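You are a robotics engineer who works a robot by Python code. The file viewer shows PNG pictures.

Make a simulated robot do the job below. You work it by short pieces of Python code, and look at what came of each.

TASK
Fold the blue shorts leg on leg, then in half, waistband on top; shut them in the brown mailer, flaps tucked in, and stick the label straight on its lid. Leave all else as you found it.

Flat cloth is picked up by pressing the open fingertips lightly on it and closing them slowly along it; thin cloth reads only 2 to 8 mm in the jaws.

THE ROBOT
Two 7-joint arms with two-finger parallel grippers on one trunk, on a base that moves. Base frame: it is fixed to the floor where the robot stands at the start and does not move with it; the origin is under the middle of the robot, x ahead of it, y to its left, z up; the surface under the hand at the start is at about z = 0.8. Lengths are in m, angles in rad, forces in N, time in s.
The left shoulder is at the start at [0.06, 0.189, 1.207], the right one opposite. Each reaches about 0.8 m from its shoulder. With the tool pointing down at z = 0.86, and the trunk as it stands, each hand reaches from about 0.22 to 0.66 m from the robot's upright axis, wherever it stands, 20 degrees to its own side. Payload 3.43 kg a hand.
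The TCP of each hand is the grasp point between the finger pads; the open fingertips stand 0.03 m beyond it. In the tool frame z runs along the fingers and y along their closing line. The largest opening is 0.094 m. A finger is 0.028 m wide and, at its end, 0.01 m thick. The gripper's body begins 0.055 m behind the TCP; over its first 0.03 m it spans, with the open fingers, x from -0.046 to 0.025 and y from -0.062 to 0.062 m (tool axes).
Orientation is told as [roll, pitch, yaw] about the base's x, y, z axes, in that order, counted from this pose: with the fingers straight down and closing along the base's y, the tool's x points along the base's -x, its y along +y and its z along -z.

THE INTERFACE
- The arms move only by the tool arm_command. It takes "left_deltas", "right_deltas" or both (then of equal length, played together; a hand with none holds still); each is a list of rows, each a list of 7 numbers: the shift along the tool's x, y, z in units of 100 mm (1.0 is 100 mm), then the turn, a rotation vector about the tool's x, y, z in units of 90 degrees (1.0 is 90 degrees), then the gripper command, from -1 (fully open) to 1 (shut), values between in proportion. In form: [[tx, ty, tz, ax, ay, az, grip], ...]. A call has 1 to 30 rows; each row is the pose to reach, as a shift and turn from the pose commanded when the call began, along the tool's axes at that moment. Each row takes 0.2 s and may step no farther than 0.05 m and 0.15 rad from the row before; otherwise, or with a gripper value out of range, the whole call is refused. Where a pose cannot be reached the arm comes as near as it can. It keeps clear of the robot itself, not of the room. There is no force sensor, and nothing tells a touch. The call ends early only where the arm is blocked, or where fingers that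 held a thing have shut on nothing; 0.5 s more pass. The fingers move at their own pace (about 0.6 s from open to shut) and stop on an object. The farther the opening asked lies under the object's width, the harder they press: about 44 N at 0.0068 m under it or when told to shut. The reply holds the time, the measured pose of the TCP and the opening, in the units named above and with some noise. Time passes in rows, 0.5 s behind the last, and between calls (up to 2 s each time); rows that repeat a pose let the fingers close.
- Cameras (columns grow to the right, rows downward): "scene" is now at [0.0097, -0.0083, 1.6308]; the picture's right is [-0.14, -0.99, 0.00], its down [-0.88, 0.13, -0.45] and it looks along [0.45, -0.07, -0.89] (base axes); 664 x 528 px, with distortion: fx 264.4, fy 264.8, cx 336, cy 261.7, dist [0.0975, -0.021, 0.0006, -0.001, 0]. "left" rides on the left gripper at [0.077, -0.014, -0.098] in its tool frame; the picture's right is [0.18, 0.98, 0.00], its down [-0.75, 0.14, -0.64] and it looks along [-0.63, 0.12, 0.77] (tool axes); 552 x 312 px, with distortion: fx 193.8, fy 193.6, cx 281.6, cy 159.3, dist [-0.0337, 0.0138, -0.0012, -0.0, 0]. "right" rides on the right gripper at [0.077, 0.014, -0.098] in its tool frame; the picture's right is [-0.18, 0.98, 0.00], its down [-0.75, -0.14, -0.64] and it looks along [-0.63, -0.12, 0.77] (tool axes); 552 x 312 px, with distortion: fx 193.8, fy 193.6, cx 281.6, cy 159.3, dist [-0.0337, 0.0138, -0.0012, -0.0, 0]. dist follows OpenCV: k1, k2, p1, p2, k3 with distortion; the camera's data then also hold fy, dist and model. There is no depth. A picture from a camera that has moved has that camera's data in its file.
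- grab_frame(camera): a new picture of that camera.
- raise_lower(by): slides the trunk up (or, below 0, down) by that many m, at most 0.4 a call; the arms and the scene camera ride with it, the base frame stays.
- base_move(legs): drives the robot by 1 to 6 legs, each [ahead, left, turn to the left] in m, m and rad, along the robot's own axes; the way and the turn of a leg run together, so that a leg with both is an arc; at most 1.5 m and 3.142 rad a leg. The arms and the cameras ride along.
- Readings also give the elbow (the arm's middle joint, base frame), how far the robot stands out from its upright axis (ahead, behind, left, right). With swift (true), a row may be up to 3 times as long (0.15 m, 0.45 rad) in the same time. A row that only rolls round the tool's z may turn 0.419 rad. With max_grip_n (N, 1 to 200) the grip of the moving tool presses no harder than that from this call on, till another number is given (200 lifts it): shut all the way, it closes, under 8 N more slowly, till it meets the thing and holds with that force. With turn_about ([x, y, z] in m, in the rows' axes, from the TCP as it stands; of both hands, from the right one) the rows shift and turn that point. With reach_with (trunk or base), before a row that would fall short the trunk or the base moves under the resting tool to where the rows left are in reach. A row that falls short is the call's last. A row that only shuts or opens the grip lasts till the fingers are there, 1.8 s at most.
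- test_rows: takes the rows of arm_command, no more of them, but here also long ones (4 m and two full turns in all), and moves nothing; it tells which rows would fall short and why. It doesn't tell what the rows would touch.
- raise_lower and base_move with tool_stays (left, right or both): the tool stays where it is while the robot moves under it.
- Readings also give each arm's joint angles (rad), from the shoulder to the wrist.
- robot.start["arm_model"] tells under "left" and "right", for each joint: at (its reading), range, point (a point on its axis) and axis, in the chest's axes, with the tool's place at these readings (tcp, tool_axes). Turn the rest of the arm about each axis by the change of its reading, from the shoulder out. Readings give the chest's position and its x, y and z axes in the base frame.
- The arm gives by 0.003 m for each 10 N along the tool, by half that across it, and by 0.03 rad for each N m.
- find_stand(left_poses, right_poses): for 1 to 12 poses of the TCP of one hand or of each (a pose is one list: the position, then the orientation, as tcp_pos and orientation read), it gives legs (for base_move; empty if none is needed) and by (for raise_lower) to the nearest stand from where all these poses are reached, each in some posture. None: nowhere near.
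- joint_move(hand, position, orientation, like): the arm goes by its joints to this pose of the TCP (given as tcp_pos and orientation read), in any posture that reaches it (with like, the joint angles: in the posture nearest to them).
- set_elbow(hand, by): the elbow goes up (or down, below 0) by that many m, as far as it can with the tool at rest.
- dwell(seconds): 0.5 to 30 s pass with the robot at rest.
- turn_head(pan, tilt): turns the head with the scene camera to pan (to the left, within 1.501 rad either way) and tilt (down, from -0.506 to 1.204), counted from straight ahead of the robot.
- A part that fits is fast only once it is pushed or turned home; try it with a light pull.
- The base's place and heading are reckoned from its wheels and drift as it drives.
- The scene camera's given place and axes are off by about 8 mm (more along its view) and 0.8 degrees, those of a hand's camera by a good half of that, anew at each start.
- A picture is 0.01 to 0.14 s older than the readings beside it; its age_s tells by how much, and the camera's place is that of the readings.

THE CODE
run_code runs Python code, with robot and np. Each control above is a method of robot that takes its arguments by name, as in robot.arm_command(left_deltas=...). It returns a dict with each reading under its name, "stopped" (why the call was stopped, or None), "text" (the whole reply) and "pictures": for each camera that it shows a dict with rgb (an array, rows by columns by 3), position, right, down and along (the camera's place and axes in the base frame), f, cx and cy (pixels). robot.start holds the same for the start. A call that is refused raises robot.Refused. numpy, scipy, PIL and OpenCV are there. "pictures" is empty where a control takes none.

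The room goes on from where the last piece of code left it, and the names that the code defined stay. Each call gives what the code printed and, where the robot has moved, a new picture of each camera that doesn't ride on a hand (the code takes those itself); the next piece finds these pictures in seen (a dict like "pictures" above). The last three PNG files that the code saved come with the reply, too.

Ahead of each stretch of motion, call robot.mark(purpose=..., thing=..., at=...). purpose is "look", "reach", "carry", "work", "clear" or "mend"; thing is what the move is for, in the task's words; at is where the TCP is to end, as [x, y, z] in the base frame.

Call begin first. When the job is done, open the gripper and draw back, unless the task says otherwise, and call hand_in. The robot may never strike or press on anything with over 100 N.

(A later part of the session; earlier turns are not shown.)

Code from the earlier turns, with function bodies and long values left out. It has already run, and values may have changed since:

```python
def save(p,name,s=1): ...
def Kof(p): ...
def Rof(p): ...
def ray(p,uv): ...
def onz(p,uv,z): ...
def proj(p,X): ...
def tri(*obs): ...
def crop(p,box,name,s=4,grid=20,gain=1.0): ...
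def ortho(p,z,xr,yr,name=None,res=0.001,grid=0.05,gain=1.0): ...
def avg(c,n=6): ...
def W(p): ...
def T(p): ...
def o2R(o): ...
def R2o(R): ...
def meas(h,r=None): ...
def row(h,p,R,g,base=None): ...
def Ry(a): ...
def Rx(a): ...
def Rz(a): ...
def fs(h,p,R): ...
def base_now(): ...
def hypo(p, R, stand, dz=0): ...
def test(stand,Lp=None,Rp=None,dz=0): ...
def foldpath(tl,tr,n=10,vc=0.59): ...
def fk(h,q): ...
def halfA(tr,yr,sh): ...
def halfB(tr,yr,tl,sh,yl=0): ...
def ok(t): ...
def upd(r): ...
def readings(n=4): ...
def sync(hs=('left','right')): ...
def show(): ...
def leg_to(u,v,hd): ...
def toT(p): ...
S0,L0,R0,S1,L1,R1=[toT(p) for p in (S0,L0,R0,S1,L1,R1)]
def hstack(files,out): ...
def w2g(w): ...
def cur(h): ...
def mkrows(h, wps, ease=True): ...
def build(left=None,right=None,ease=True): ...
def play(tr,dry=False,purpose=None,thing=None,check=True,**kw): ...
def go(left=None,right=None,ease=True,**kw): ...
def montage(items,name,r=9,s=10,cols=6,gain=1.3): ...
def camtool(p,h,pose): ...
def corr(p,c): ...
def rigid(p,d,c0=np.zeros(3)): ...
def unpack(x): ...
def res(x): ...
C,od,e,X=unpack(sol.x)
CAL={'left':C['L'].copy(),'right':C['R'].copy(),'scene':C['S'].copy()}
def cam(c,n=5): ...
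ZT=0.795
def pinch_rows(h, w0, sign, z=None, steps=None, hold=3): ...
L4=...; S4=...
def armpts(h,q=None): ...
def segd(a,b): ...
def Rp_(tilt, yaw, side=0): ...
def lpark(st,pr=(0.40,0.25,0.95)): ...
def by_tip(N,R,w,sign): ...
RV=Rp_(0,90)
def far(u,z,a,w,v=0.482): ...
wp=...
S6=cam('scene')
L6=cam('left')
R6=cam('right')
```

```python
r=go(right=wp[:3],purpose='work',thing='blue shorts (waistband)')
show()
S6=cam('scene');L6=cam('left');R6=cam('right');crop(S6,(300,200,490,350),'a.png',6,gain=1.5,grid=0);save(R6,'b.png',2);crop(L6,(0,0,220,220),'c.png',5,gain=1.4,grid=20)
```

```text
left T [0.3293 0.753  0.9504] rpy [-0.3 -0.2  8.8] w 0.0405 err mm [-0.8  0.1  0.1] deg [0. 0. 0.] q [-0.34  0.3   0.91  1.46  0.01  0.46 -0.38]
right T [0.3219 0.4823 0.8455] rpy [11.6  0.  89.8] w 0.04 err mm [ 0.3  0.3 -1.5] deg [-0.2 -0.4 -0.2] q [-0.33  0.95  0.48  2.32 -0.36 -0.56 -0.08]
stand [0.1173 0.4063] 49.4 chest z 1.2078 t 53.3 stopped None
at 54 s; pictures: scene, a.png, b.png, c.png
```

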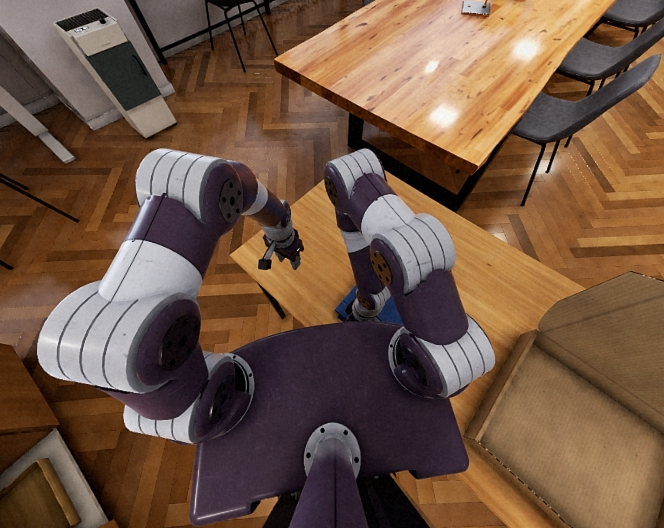

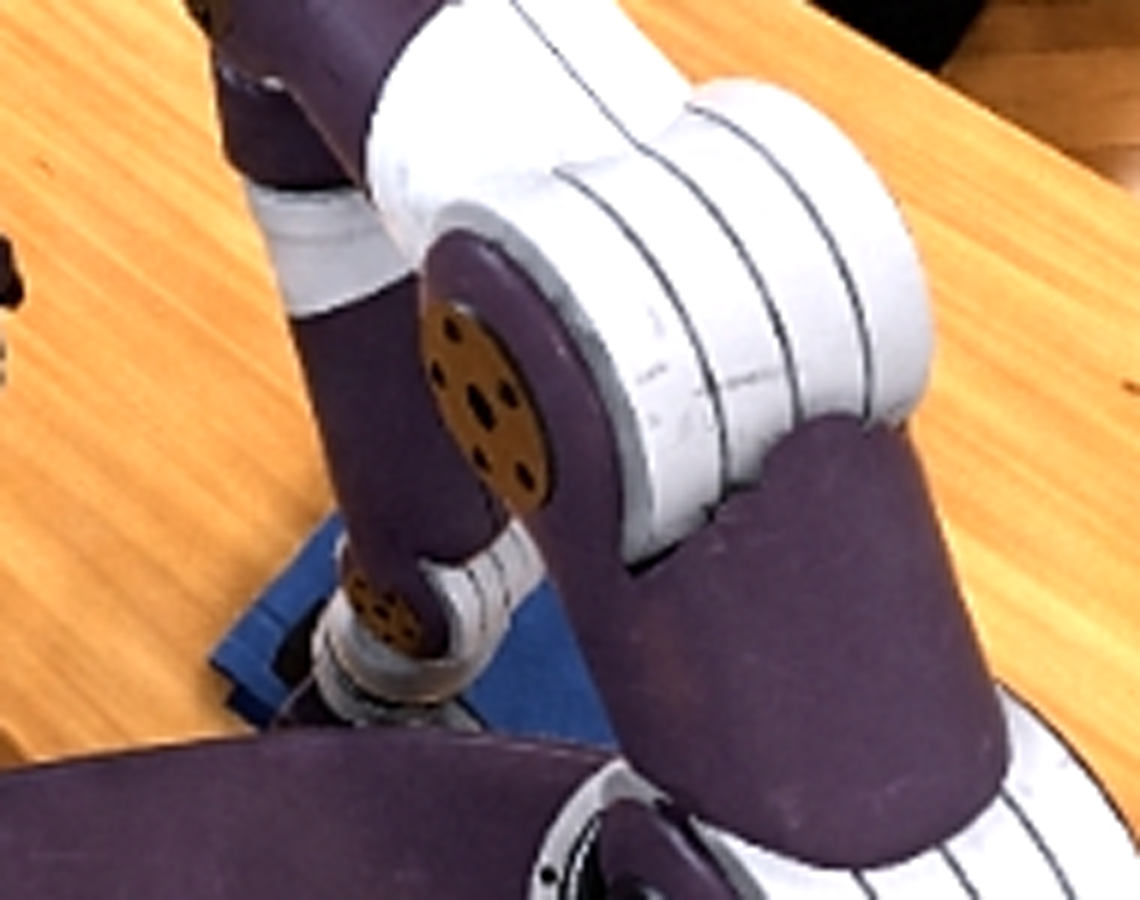

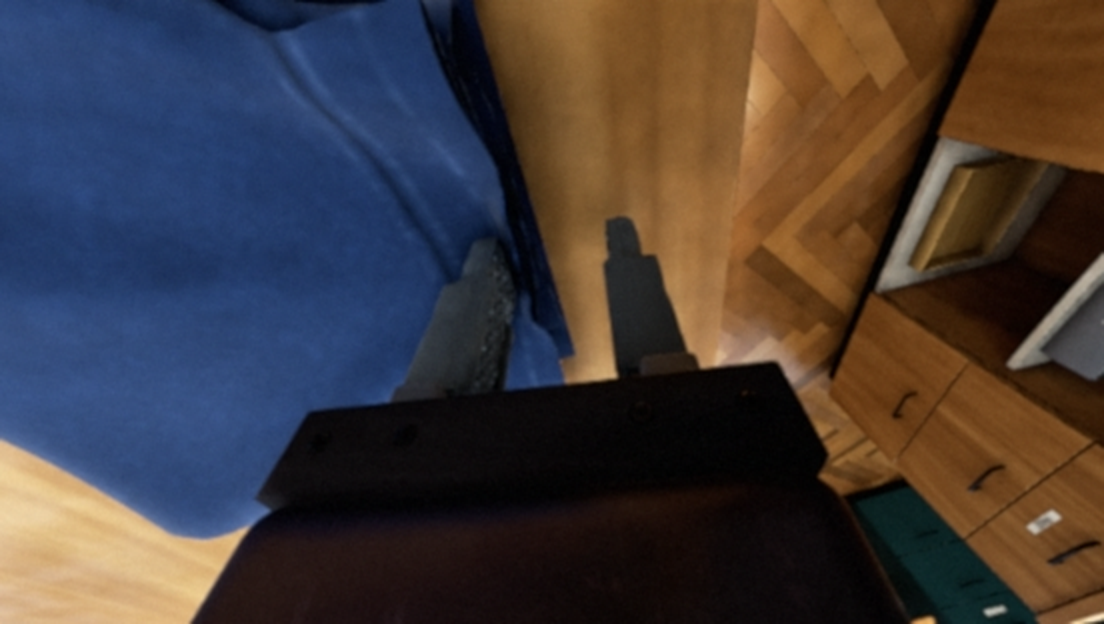

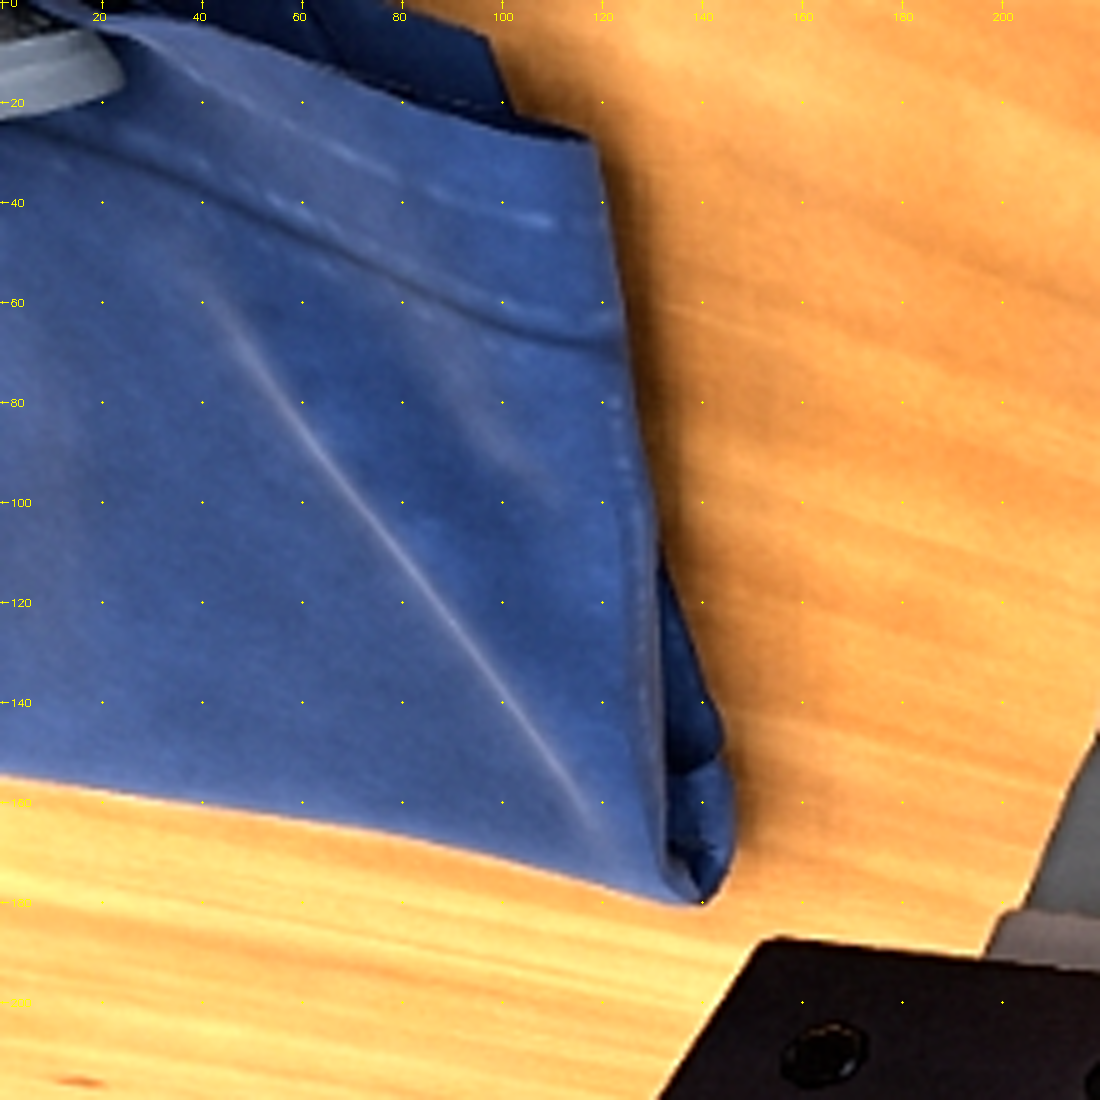

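```python
r=go(right=[(3,[0.325,0.50,0.875],Rp_(-14,90),w2g(0.05)),(5,[0.39,0.545,0.925],Rp_(-8,100),w2g(0.07))],purpose='clear',thing='blue shorts')
if r is not None and not r['stopped']:
    robot.mark(purpose='reach',thing='folded blue shorts',at=list(map(float,W([0.33,0.32,0.925]))))
    r=upd(robot.base_move(legs=[leg_to(0.05,0.43,0)]))
    sync()
show()
S7=cam('scene');L7=cam('left');R7=cam('right');crop(S7,(220,160,420,330),'a.png',5,gain=1.5,grid=0);save(R7,'b.png',2);save(L7,'c.png',2)
```

```text
left T [0.4511 0.5056 0.95  ] rpy [ -0.3  -0.2 -39.2] w 0.0405 err mm [0. 0. 0.] deg [0. 0. 0.] q [-0.34  0.31  0.88  1.49  0.01  0.46 -0.38]
right T [0.3381 0.3211 0.9232] rpy [ 8.1 -1.4 51.8] w 0.07 err mm [0. 0. 0.] deg [0. 0. 0.] q [-0.21  0.78  0.06  2.45 -1.03 -0.15  0.35]
stand [0.0515 0.4293] 1.4 chest z 1.2045 t 58.2 stopped None
at 58 s; pictures: scene, a.png, b.png, c.png
```

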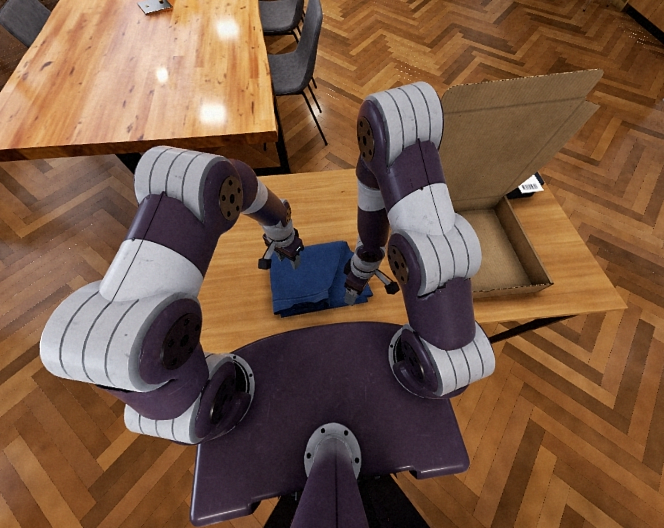

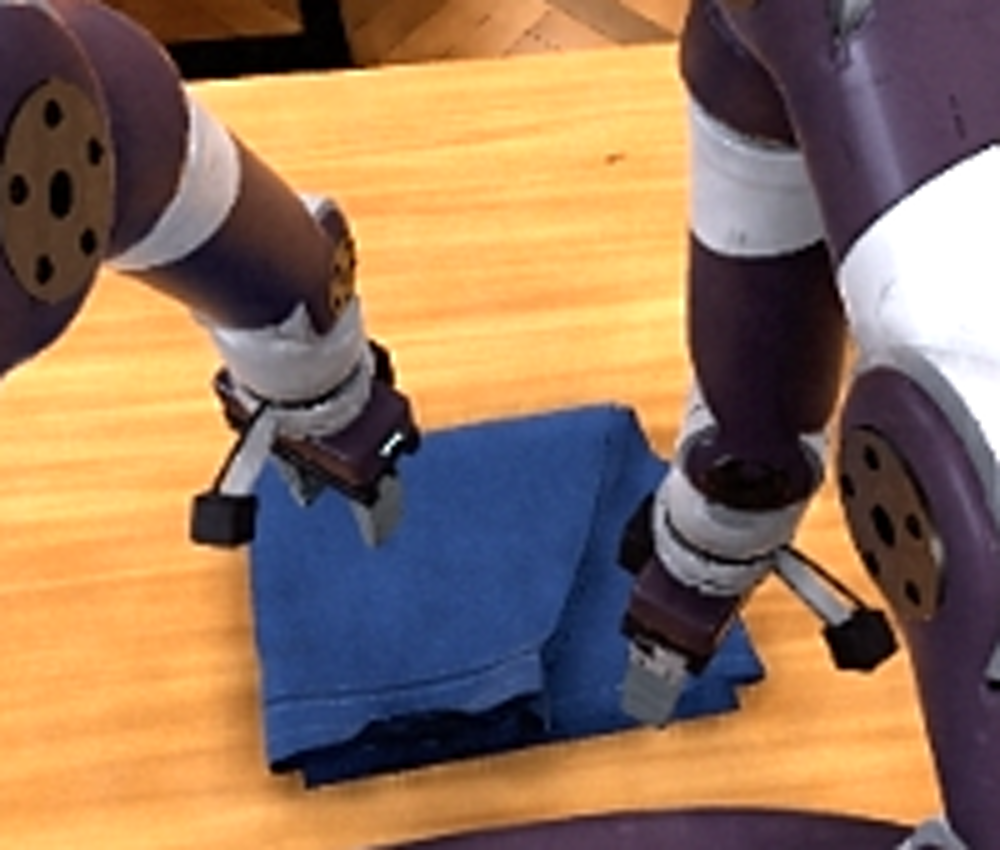

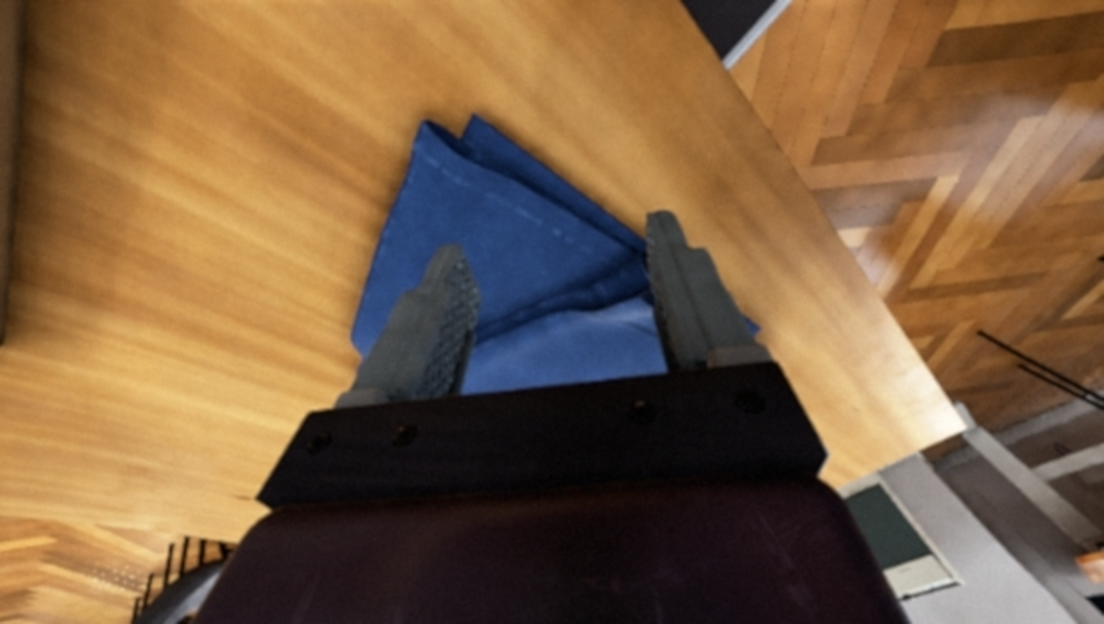

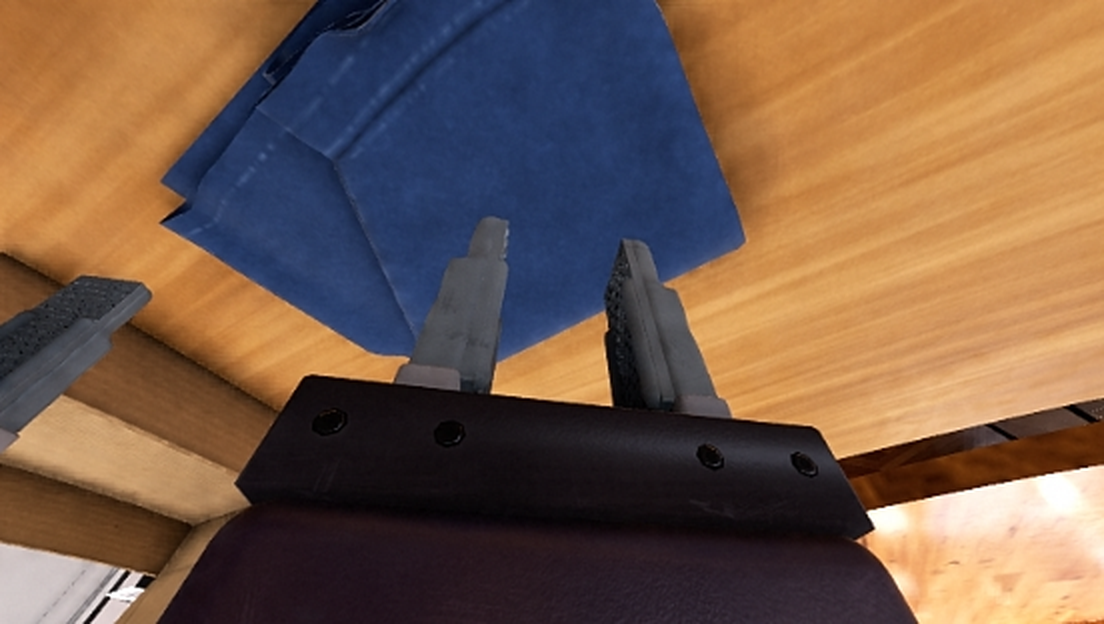

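```python
ortho(S7,0.808,(0.25,0.66),(0.2,0.66),'t1.png',res=0.0007,gain=1.5);ortho(L7,0.808,(0.25,0.66),(0.2,0.66),'t2.png',res=0.0007,gain=1.5)
hstack(['t1.png','t2.png'],'a.png')
crop(S7,(430,55,640,320),'b.png',5,gain=1.4,grid=10)
crop(S1,(500,180,664,440),'c.png',5,gain=1.4,grid=10)
```

```text
at 58 s; pictures: a.png, b.png, c.png
```

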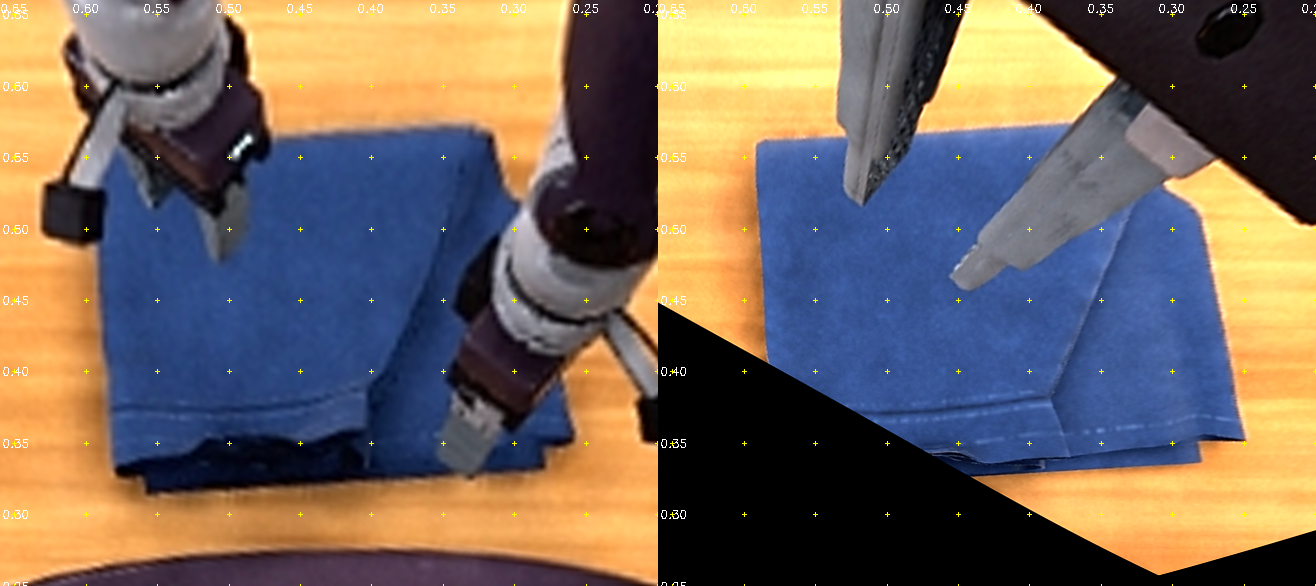

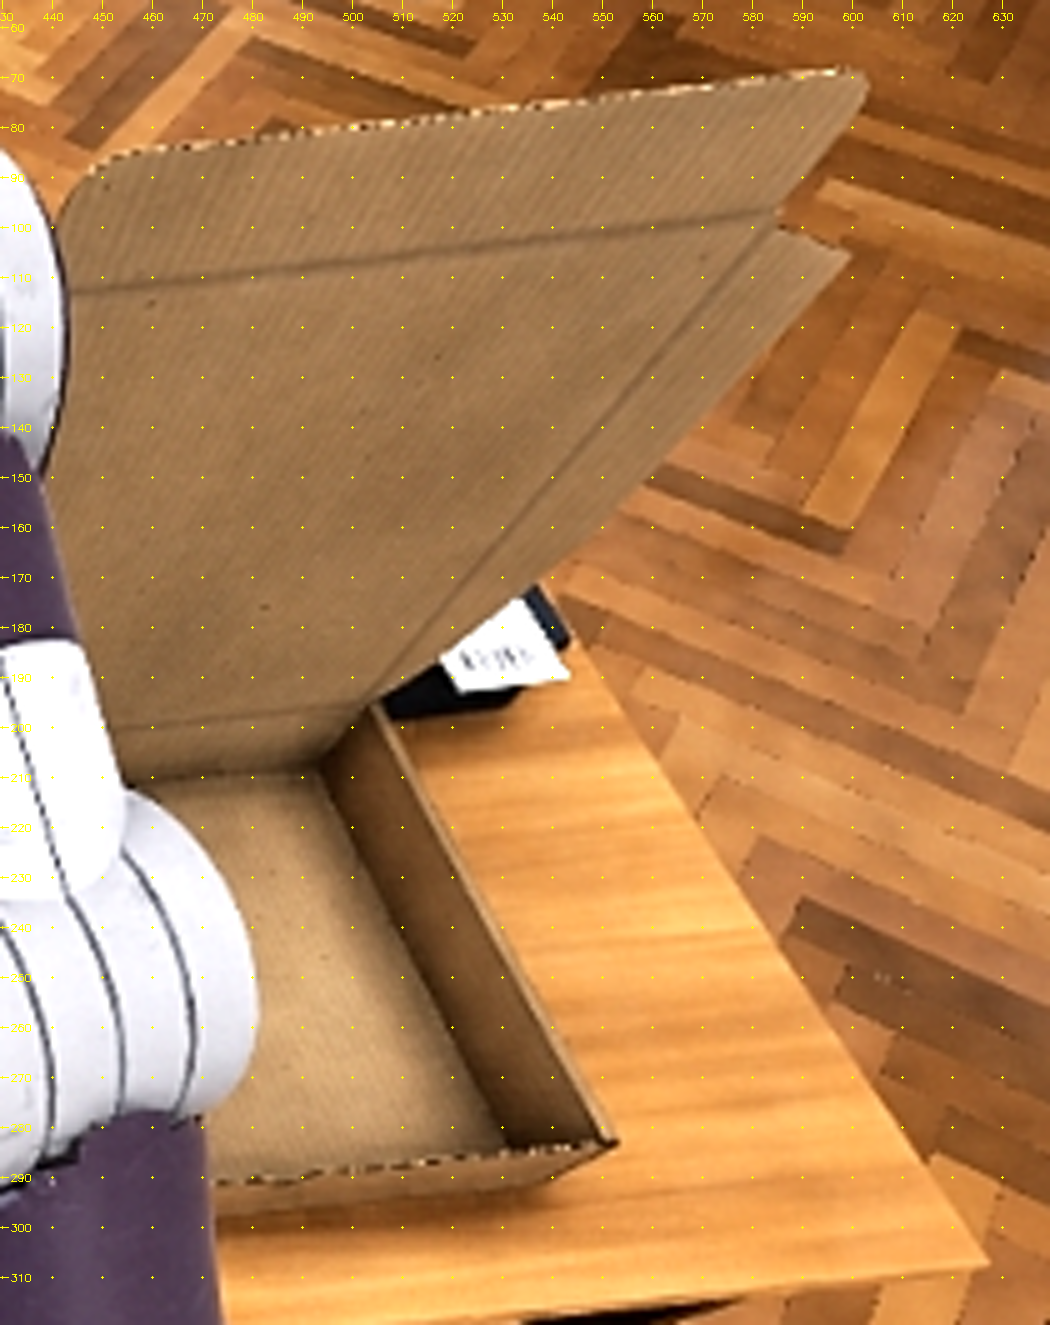

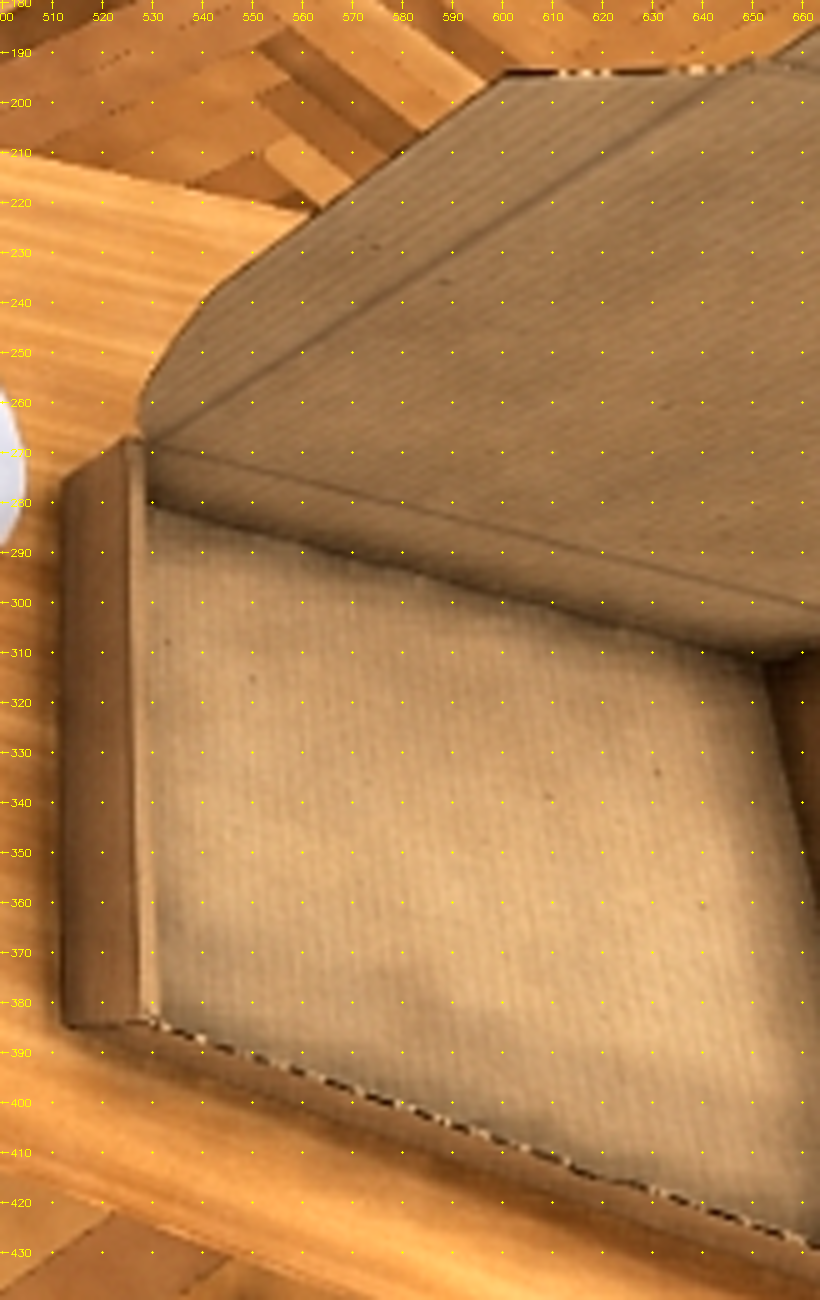

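```python
S0c=rigid(corr(S0,CAL['scene']),od);R0c=rigid(corr(R0,CAL['right']),od);S1c=corr(S1,CAL['scene'])
BX={
'FLtop':[(S0c,(318,288)),(S1c,(527.5,383.5)),(R0c,(313,64))],
'FLbot':[(S0c,(318.5,295)),(S1c,(512,384.5)),(R0c,(307,50))],
'BLtop':[(S1c,(524,267)),(L4,(66,209))],
'BLbot':[(S1c,(512,276)),(L4,(91,185))],
'BRtopin':[(S4,(583,274.5)),(S7,(503.5,195)),(R0c,(60,217))],
'BRbotin':[(S4,(566,282.5)),(S7,(493.5,208)),(R0c,(89,191)),(S1c,(652,312))],
'Lflaptip':[(S4,(484,165)),(S1c,(600.5,194)),(S0c,(326.5,118))],
'Rflaptip':[(S0c,(524.5,144.5)),(S7,(599.5,105.5))],
'lidFL':[(S4,(526,161)),(S1c,(653,192))],
'lidFR':[(S0c,(504,131)),(S7,(585,97))],
'Lcrease':[(S4,(517,161.5)),(S1c,(645,193.5))],
'Rcrease':[(S0c,(504.5,135)),(S7,(583,100.5))],
'frontflapR':[(S0c,(511,103)),(S7,(598,68.5))],
'frontflapL':[(S0c,(360,85.5)),(S4,(557,136)),(S7,(455,85))],
'labL':[(S0c,(467.5,224.3)),(S4,(609,279)),(S7,(521,193))],
'labR':[(S0c,(492,228.3)),(S4,(641,287.5)),(S7,(543.5,190))],
'tNR':[(S0c,(523,369.5)),(S7,(627,307))],
}
for k,o in BX.items(): print(k,*tri(*o))
for z in [0.86,0.865]:
    print('FRtop',onz(S4,(602,398),z),onz(S7,(553.3,283),z))
print(onz(S7,(627,307),ZT),onz(S0c,(523,369.5),ZT),onz(S7,(538,291.5),ZT))
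```

```text
FLtop [0.3058 0.1165 0.8571] [0.0007 0.003  0.0023]
FLbot [0.3057 0.1179 0.7935] [0.0008 0.0031 0.0026]
BLtop [0.6394 0.1275 0.8788] [0.0023 0.0023]
BLbot [0.6399 0.1261 0.8144] [0.0011 0.0011]
BRtopin [ 0.6632 -0.2852  0.8458] [0.0032 0.0053 0.0066]
BRbotin [ 0.6621 -0.2833  0.7786] [0.0017 0.0019 0.0039 0.0009]
Lflaptip [0.6528 0.1612 1.1758] [0.0014 0.0012 0.0005]
Rflaptip [ 0.6582 -0.3273  1.1709] [0.0019 0.0019]
lidFL [0.6688 0.0819 1.1903] [0. 0.]
lidFR [ 0.6571 -0.2658  1.1993] [0.0018 0.0018]
Lcrease [0.6518 0.1042 1.1979] [0.0005 0.0005]
Rcrease [ 0.6619 -0.2742  1.1869] [0.002 0.002]
frontflapR [ 0.6649 -0.248   1.2573] [0.0024 0.0024]
frontflapL [0.647  0.0794 1.2687] [0.0017 0.0031 0.0033]
labL [ 0.6576 -0.3373  0.8557] [0.0046 0.0026 0.0028]
labR [ 0.6564 -0.4163  0.8564] [0.0045 0.0016 0.0048]
tNR [ 0.2279 -0.5097  0.7862] [0.0065 0.0065]
FRtop [ 0.305  -0.2739  0.86  ] [ 0.3105 -0.2743  0.86  ]
FRtop [ 0.3036 -0.27    0.865 ] [ 0.3089 -0.2698  0.865 ]
[ 0.2327 -0.5026  0.795 ] [ 0.219  -0.5028  0.795 ] [ 0.3084 -0.2725  0.795 ]
at 58 s; pictures: none, as the robot has not moved
```

```python
RLc=Rz(3)@Rp_(-8,-90);RRc=Rz(3)@Rp_(-8,90)
NL=np.array([0.499,0.535,0.809]);NR=np.array([0.508,0.368,0.805])
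pl=by_tip(NL,RLc,0.07,-1);pr=by_tip(NR,RRc,0.07,1);print(pl,pr)
r=go(left=[(6,[0.50,0.535,0.925],Rz(3)@Rp_(-4,-70),w2g(0.07)),(5,pl+[0,0,0.04],RLc,w2g(0.07))],right=[(6,[0.47,0.35,0.915],Rz(3)@Rp_(-8,75),w2g(0.07)),(5,pr+[0,0,0.04],RRc,w2g(0.07))],purpose='reach',thing='folded blue shorts')
show();print(segd(armpts('left'),armpts('right')))
S8=cam('scene');L8=cam('left');R8=cam('right')
ortho(L8,0.81,(0.3,0.66),(0.22,0.64),'t1.png',res=0.0006,grid=0.02,gain=1.4);ortho(R8,0.81,(0.3,0.66),(0.22,0.64),'t2.png',res=0.0006,grid=0.02,gain=1.4)
hstack(['t1.png','t2.png'],'a.png');save(L8,'b.png',2);save(R8,'c.png',2)
```

```text
[0.5378 0.537  0.8338] [0.5468 0.37   0.8298]
right hand would fall short: row 5, 6, 7, 8, 9, 10, 11 (row 5: joint 3, 5 at its end (1 is at the shoulder); short by 0.031 m and 0.105 rad; another posture of the arm reaches the last pose; with reach_with the robot looks for a place from which the rows are in reach)
left T [0.4511 0.5056 0.95  ] rpy [ -0.3  -0.2 -39.2] w 0.0405 err mm [0. 0. 0.] deg [0. 0. 0.] q [-0.34  0.31  0.88  1.49  0.01  0.46 -0.38]
right T [0.3381 0.3211 0.9232] rpy [ 8.1 -1.4 51.8] w 0.07 err mm [0. 0. 0.] deg [0. 0. 0.] q [-0.21  0.78  0.06  2.45 -1.03 -0.15  0.35]
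stand [0.0515 0.4293] 1.4 chest z 1.2045 t 58.2 stopped None
(np.float64(0.21739524900317556), 6, 6, array([0.45  , 0.5044, 0.9513]), array([0.3385, 0.3179, 0.945 ]))
at 58 s; pictures: scene, a.png, b.png, c.png
```

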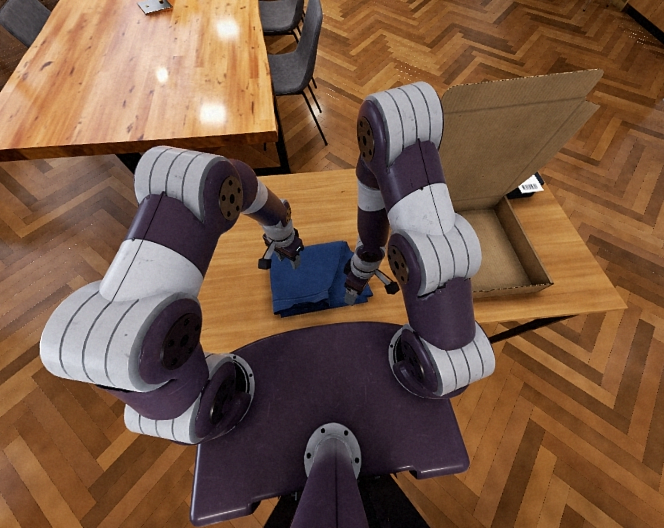

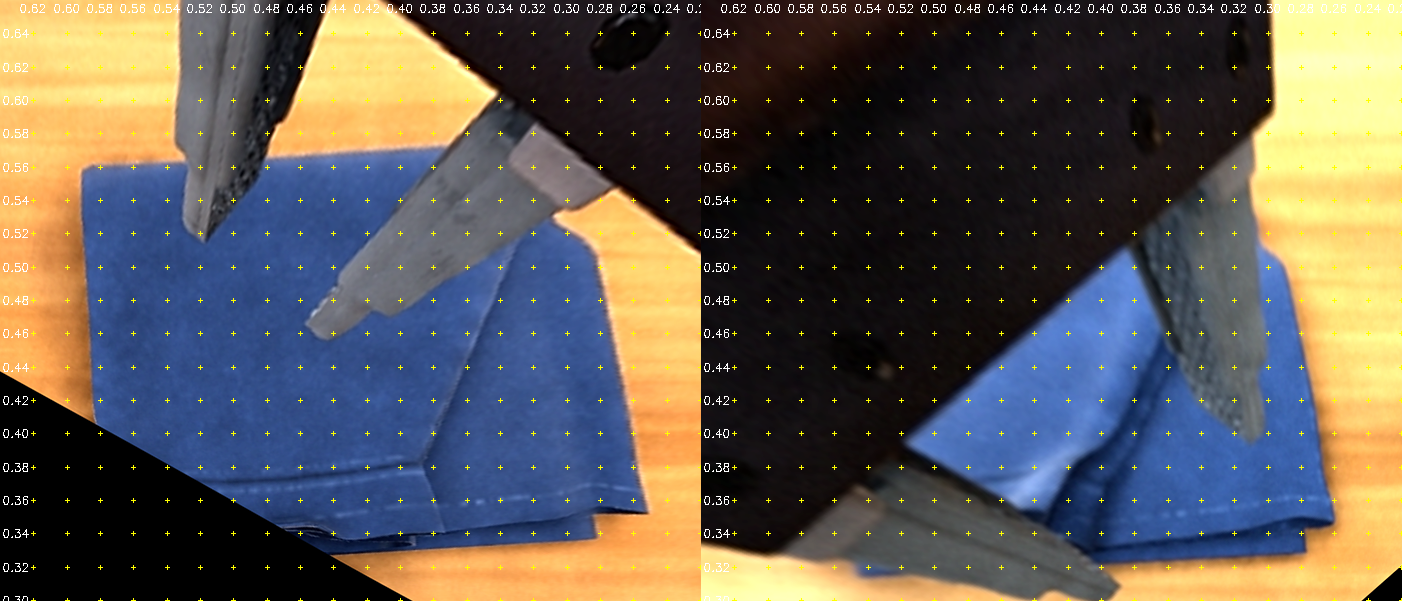

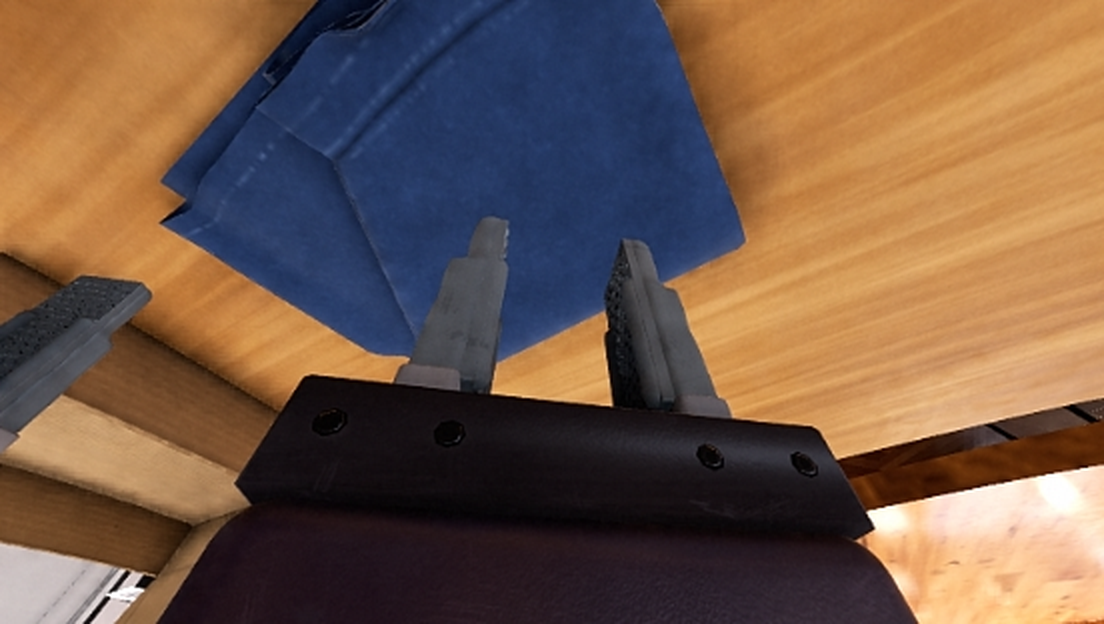

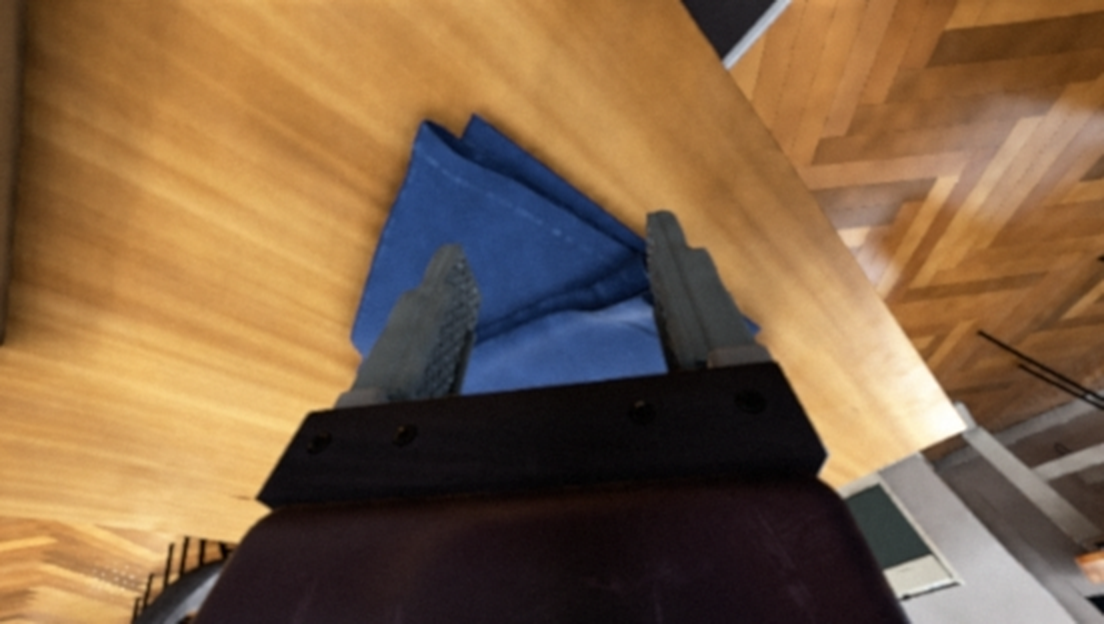

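```python
g=w2g(0.07)
Lw=[(7,[0.50,0.535,0.925],Rz(3)@Rp_(-4,-70),g),(5,pl+[0,0,0.04],RLc,g)]
for t1 in [0,4,8]:
    Rw=[(3,[0.355,0.325,0.922],Rz(13)@Rp_(t1,48),g),(5,[0.48,0.35,0.915],Rz(14)@Rp_(0,66),g),(4,pr+[0,0,0.04],RRc,g)]
    print(t1);go(left=Lw,right=Rw,dry=True)
```

```text
0
left rows 12 max step 0.017 ang 0.094
right rows 12 max step 0.031 ang 0.094
every row is in reach
4
left rows 12 max step 0.017 ang 0.094
right rows 12 max step 0.031 ang 0.112
every row is in reach
8
left rows 12 max step 0.017 ang 0.094
right rows 12 max step 0.031 ang 0.135
every row is in reach
at 58 s; pictures: scene
```

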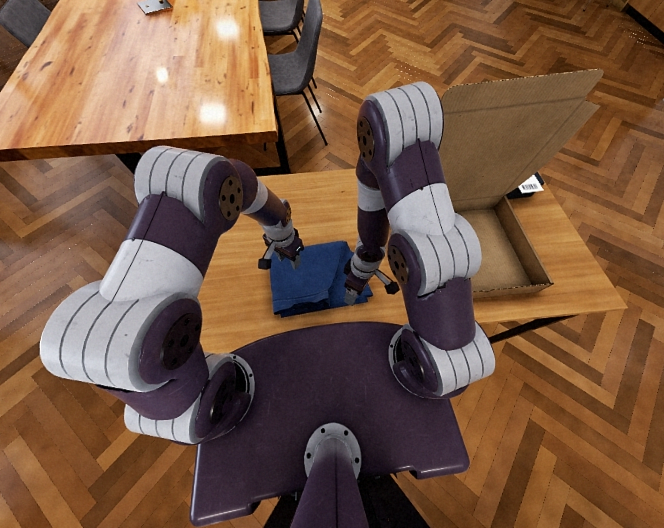

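```python
Rw=[(3,[0.355,0.325,0.922],Rz(13)@Rp_(2,48),g),(5,[0.48,0.35,0.915],Rz(14)@Rp_(0,66),g),(4,pr+[0,0,0.04],RRc,g)]
r=go(left=Lw,right=Rw,purpose='reach',thing='folded blue shorts')
show();print(segd(armpts('left'),armpts('right')))
S8=cam('scene');L8=cam('left');R8=cam('right')
ortho(L8,0.81,(0.3,0.66),(0.22,0.64),'t1.png',res=0.0006,grid=0.02,gain=1.4);ortho(R8,0.81,(0.3,0.66),(0.22,0.64),'t2.png',res=0.0006,grid=0.02,gain=1.4)
hstack(['t1.png','t2.png'],'a.png');save(L8,'b.png',2);save(R8,'c.png',2)
```

```text
left T [0.5373 0.537  0.874 ] rpy [ -8.   0. -87.] w 0.0705 err mm [-0.4  0.   0.2] deg [ 0.  0. -0.] q [-0.2   0.87  0.66  1.01  0.04  0.74 -1.38]
right T [0.5459 0.37   0.8702] rpy [ 8.2  0.1 93.3] w 0.07 err mm [-0.9 -0.   0.4] deg [-0.   0.2  0.3] q [-0.25  1.33 -0.27  1.56  0.04  0.67 -1.39]
stand [0.0515 0.4293] 1.4 chest z 1.2045 t 61.4 stopped None
(np.float64(0.16686096038297668), 5, 4, array([0.5633, 0.5378, 1.0745]), array([0.5732, 0.3712, 1.0746]))
at 61 s; pictures: scene, a.png, b.png, c.png
```

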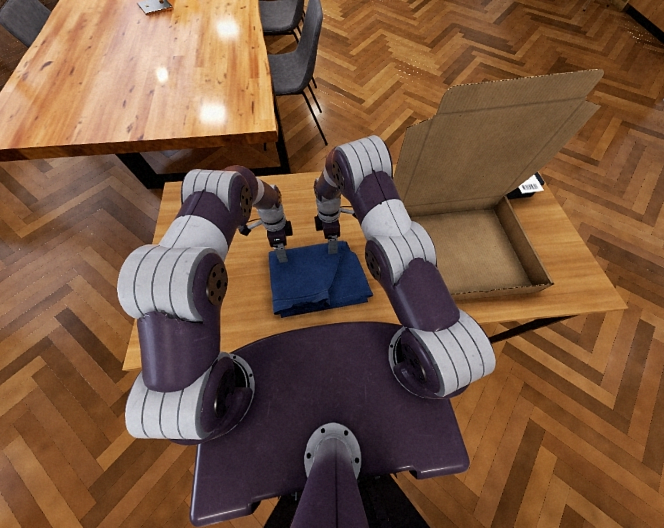

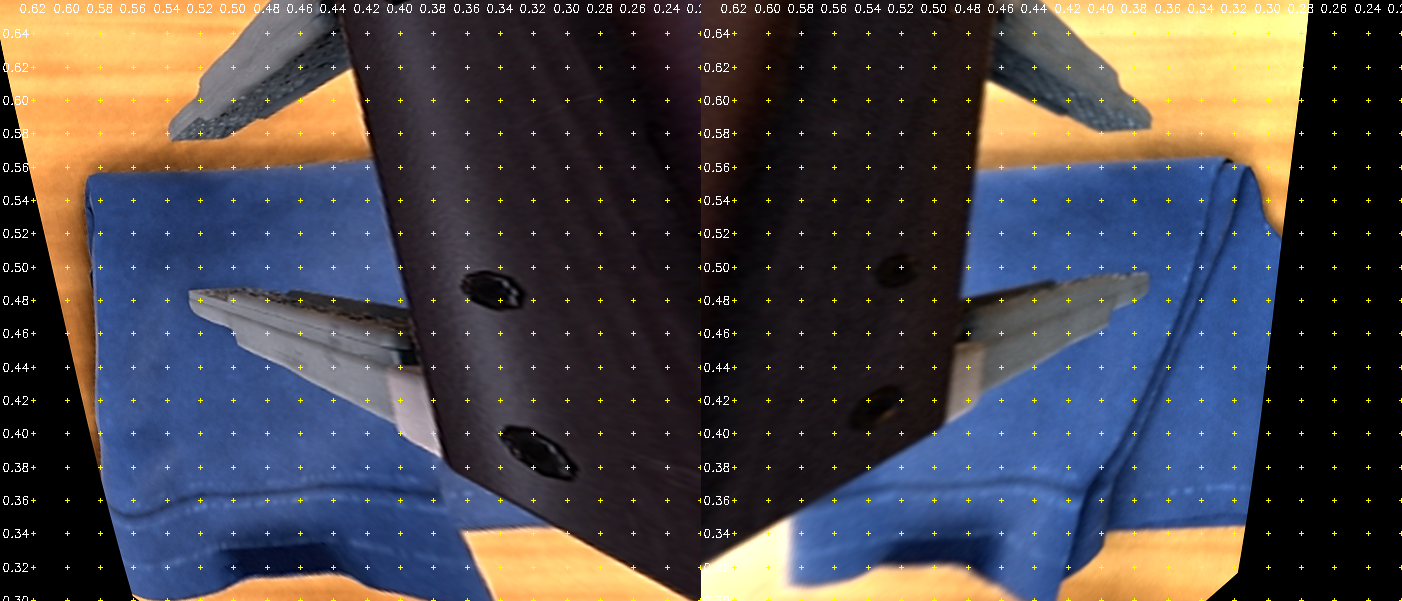

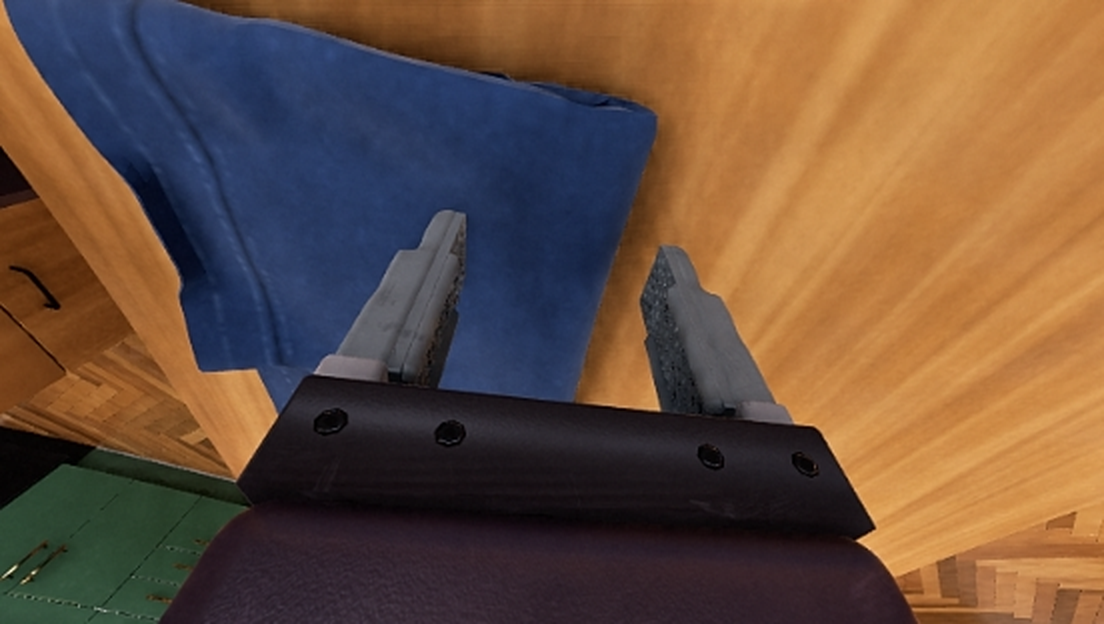

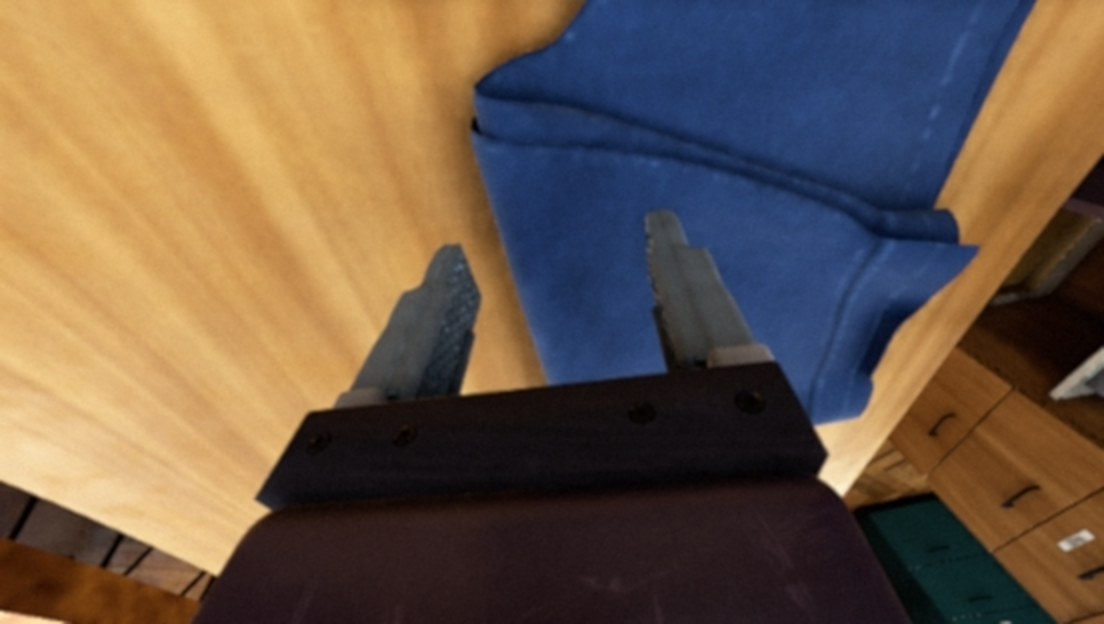

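```python
NL=np.array([0.495,0.533,0.809]);NR=np.array([0.502,0.368,0.805])
pl=by_tip(NL,RLc,0.07,-1);pr=by_tip(NR,RRc,0.07,1)
r=go(left=[(5,pl,RLc,None)],right=[(5,pr,RRc,None)],purpose='reach',thing='folded blue shorts')
show()
L8=cam('left');R8=cam('right');save(L8,'b.png',2);save(R8,'c.png',2)
```

```text
left T [0.5334 0.5354 0.8373] rpy [ -7.6   0.  -86.9] w 0.07 err mm [-0.3  0.4  3.5] deg [-0.1 -0.4  0.1] q [-0.2   0.97  0.66  0.95  0.05  0.69 -1.38]
right T [0.5403 0.3699 0.8315] rpy [ 8.   0.1 93.2] w 0.07 err mm [-0.5 -0.1  1.7] deg [-0.1  0.1  0.2] q [-0.26  1.41 -0.24  1.5   0.05  0.61 -1.39]
stand [0.0514 0.4294] 1.4 chest z 1.2048 t 62.7 stopped None
at 63 s; pictures: scene, b.png, c.png
```

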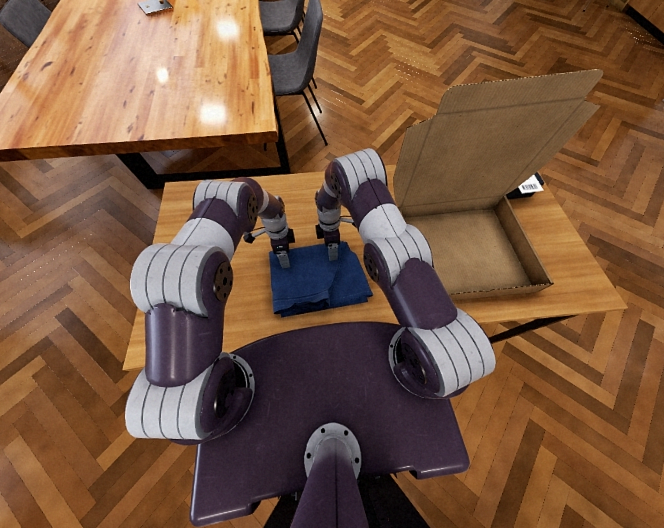

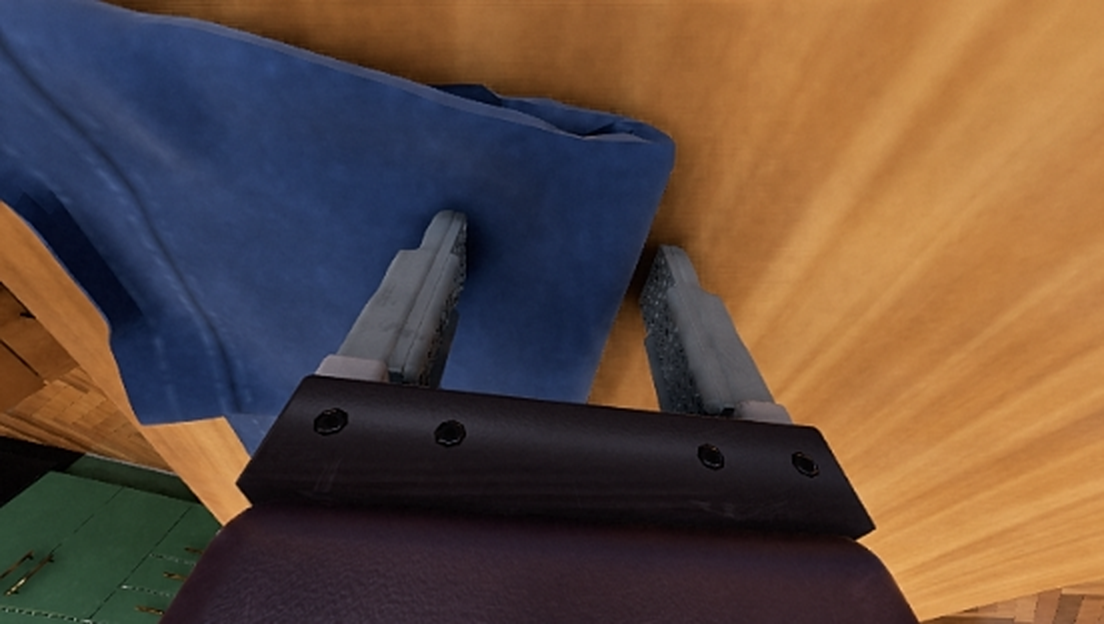

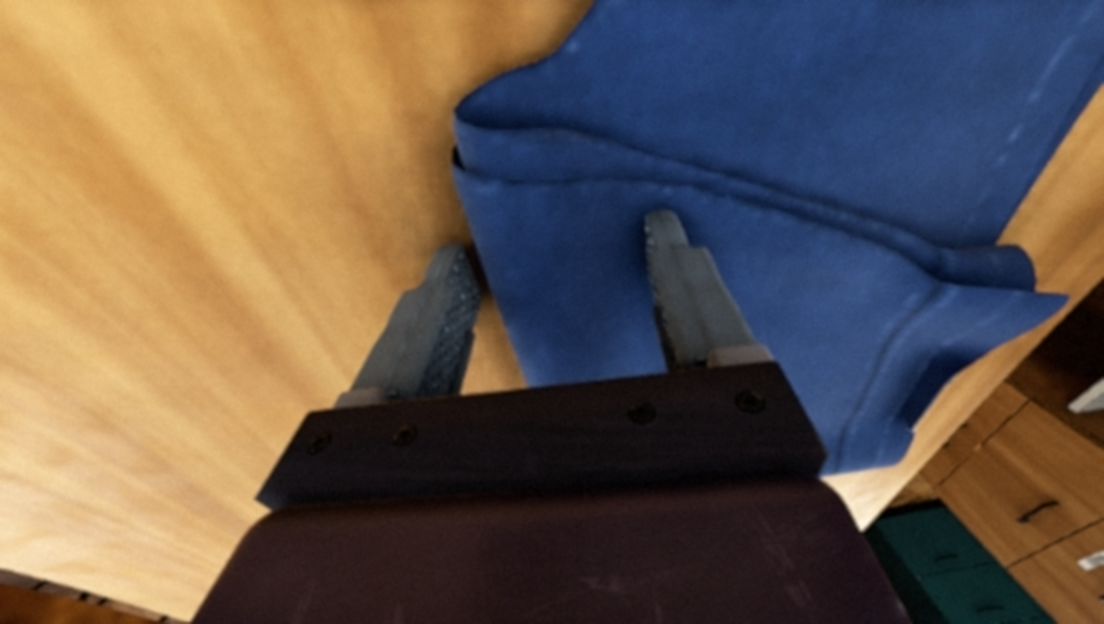

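```python
rl=[];rr=[]
for w,a in [(0.062,8.3),(0.054,9),(0.046,10),(0.038,11.5),(0.030,12.5),(0,13),(0,13),(0,13)]:
    R=Rz(3)@Rp_(-a,-90); rl.append((by_tip(NL+[0,0,0.0015],R,max(w,0.022),-1),R,w2g(w)))
    R=Rz(3)@Rp_(-a,90); rr.append((by_tip(NR,R,max(w,0.022),1),R,w2g(w)))
r=play({'left':rl,'right':rr},purpose='work',thing='folded blue shorts')
show()
L8=cam('left');R8=cam('right');save(L8,'b.png',2);save(R8,'c.png',2)
```

```text
left T [0.5131 0.5335 0.841 ] rpy [-13.2  -0.2 -87.1] w 0.0134 err mm [ 0.6 -0.4  3.7] deg [-0.2  0.2 -0.1] q [-0.21  0.97  0.65  0.97  0.08  0.78 -1.4 ]
right T [0.5197 0.3696 0.8359] rpy [12.7  0.  93.1] w 0.0162 err mm [0.2 0.7 4.1] deg [-0.1 -0.3  0.1] q [-0.26  1.4  -0.23  1.52  0.08  0.68 -1.41]
stand [0.0515 0.4293] 1.4 chest z 1.2047 t 64.8 stopped None
at 70 s; pictures: scene, b.png, c.png
```

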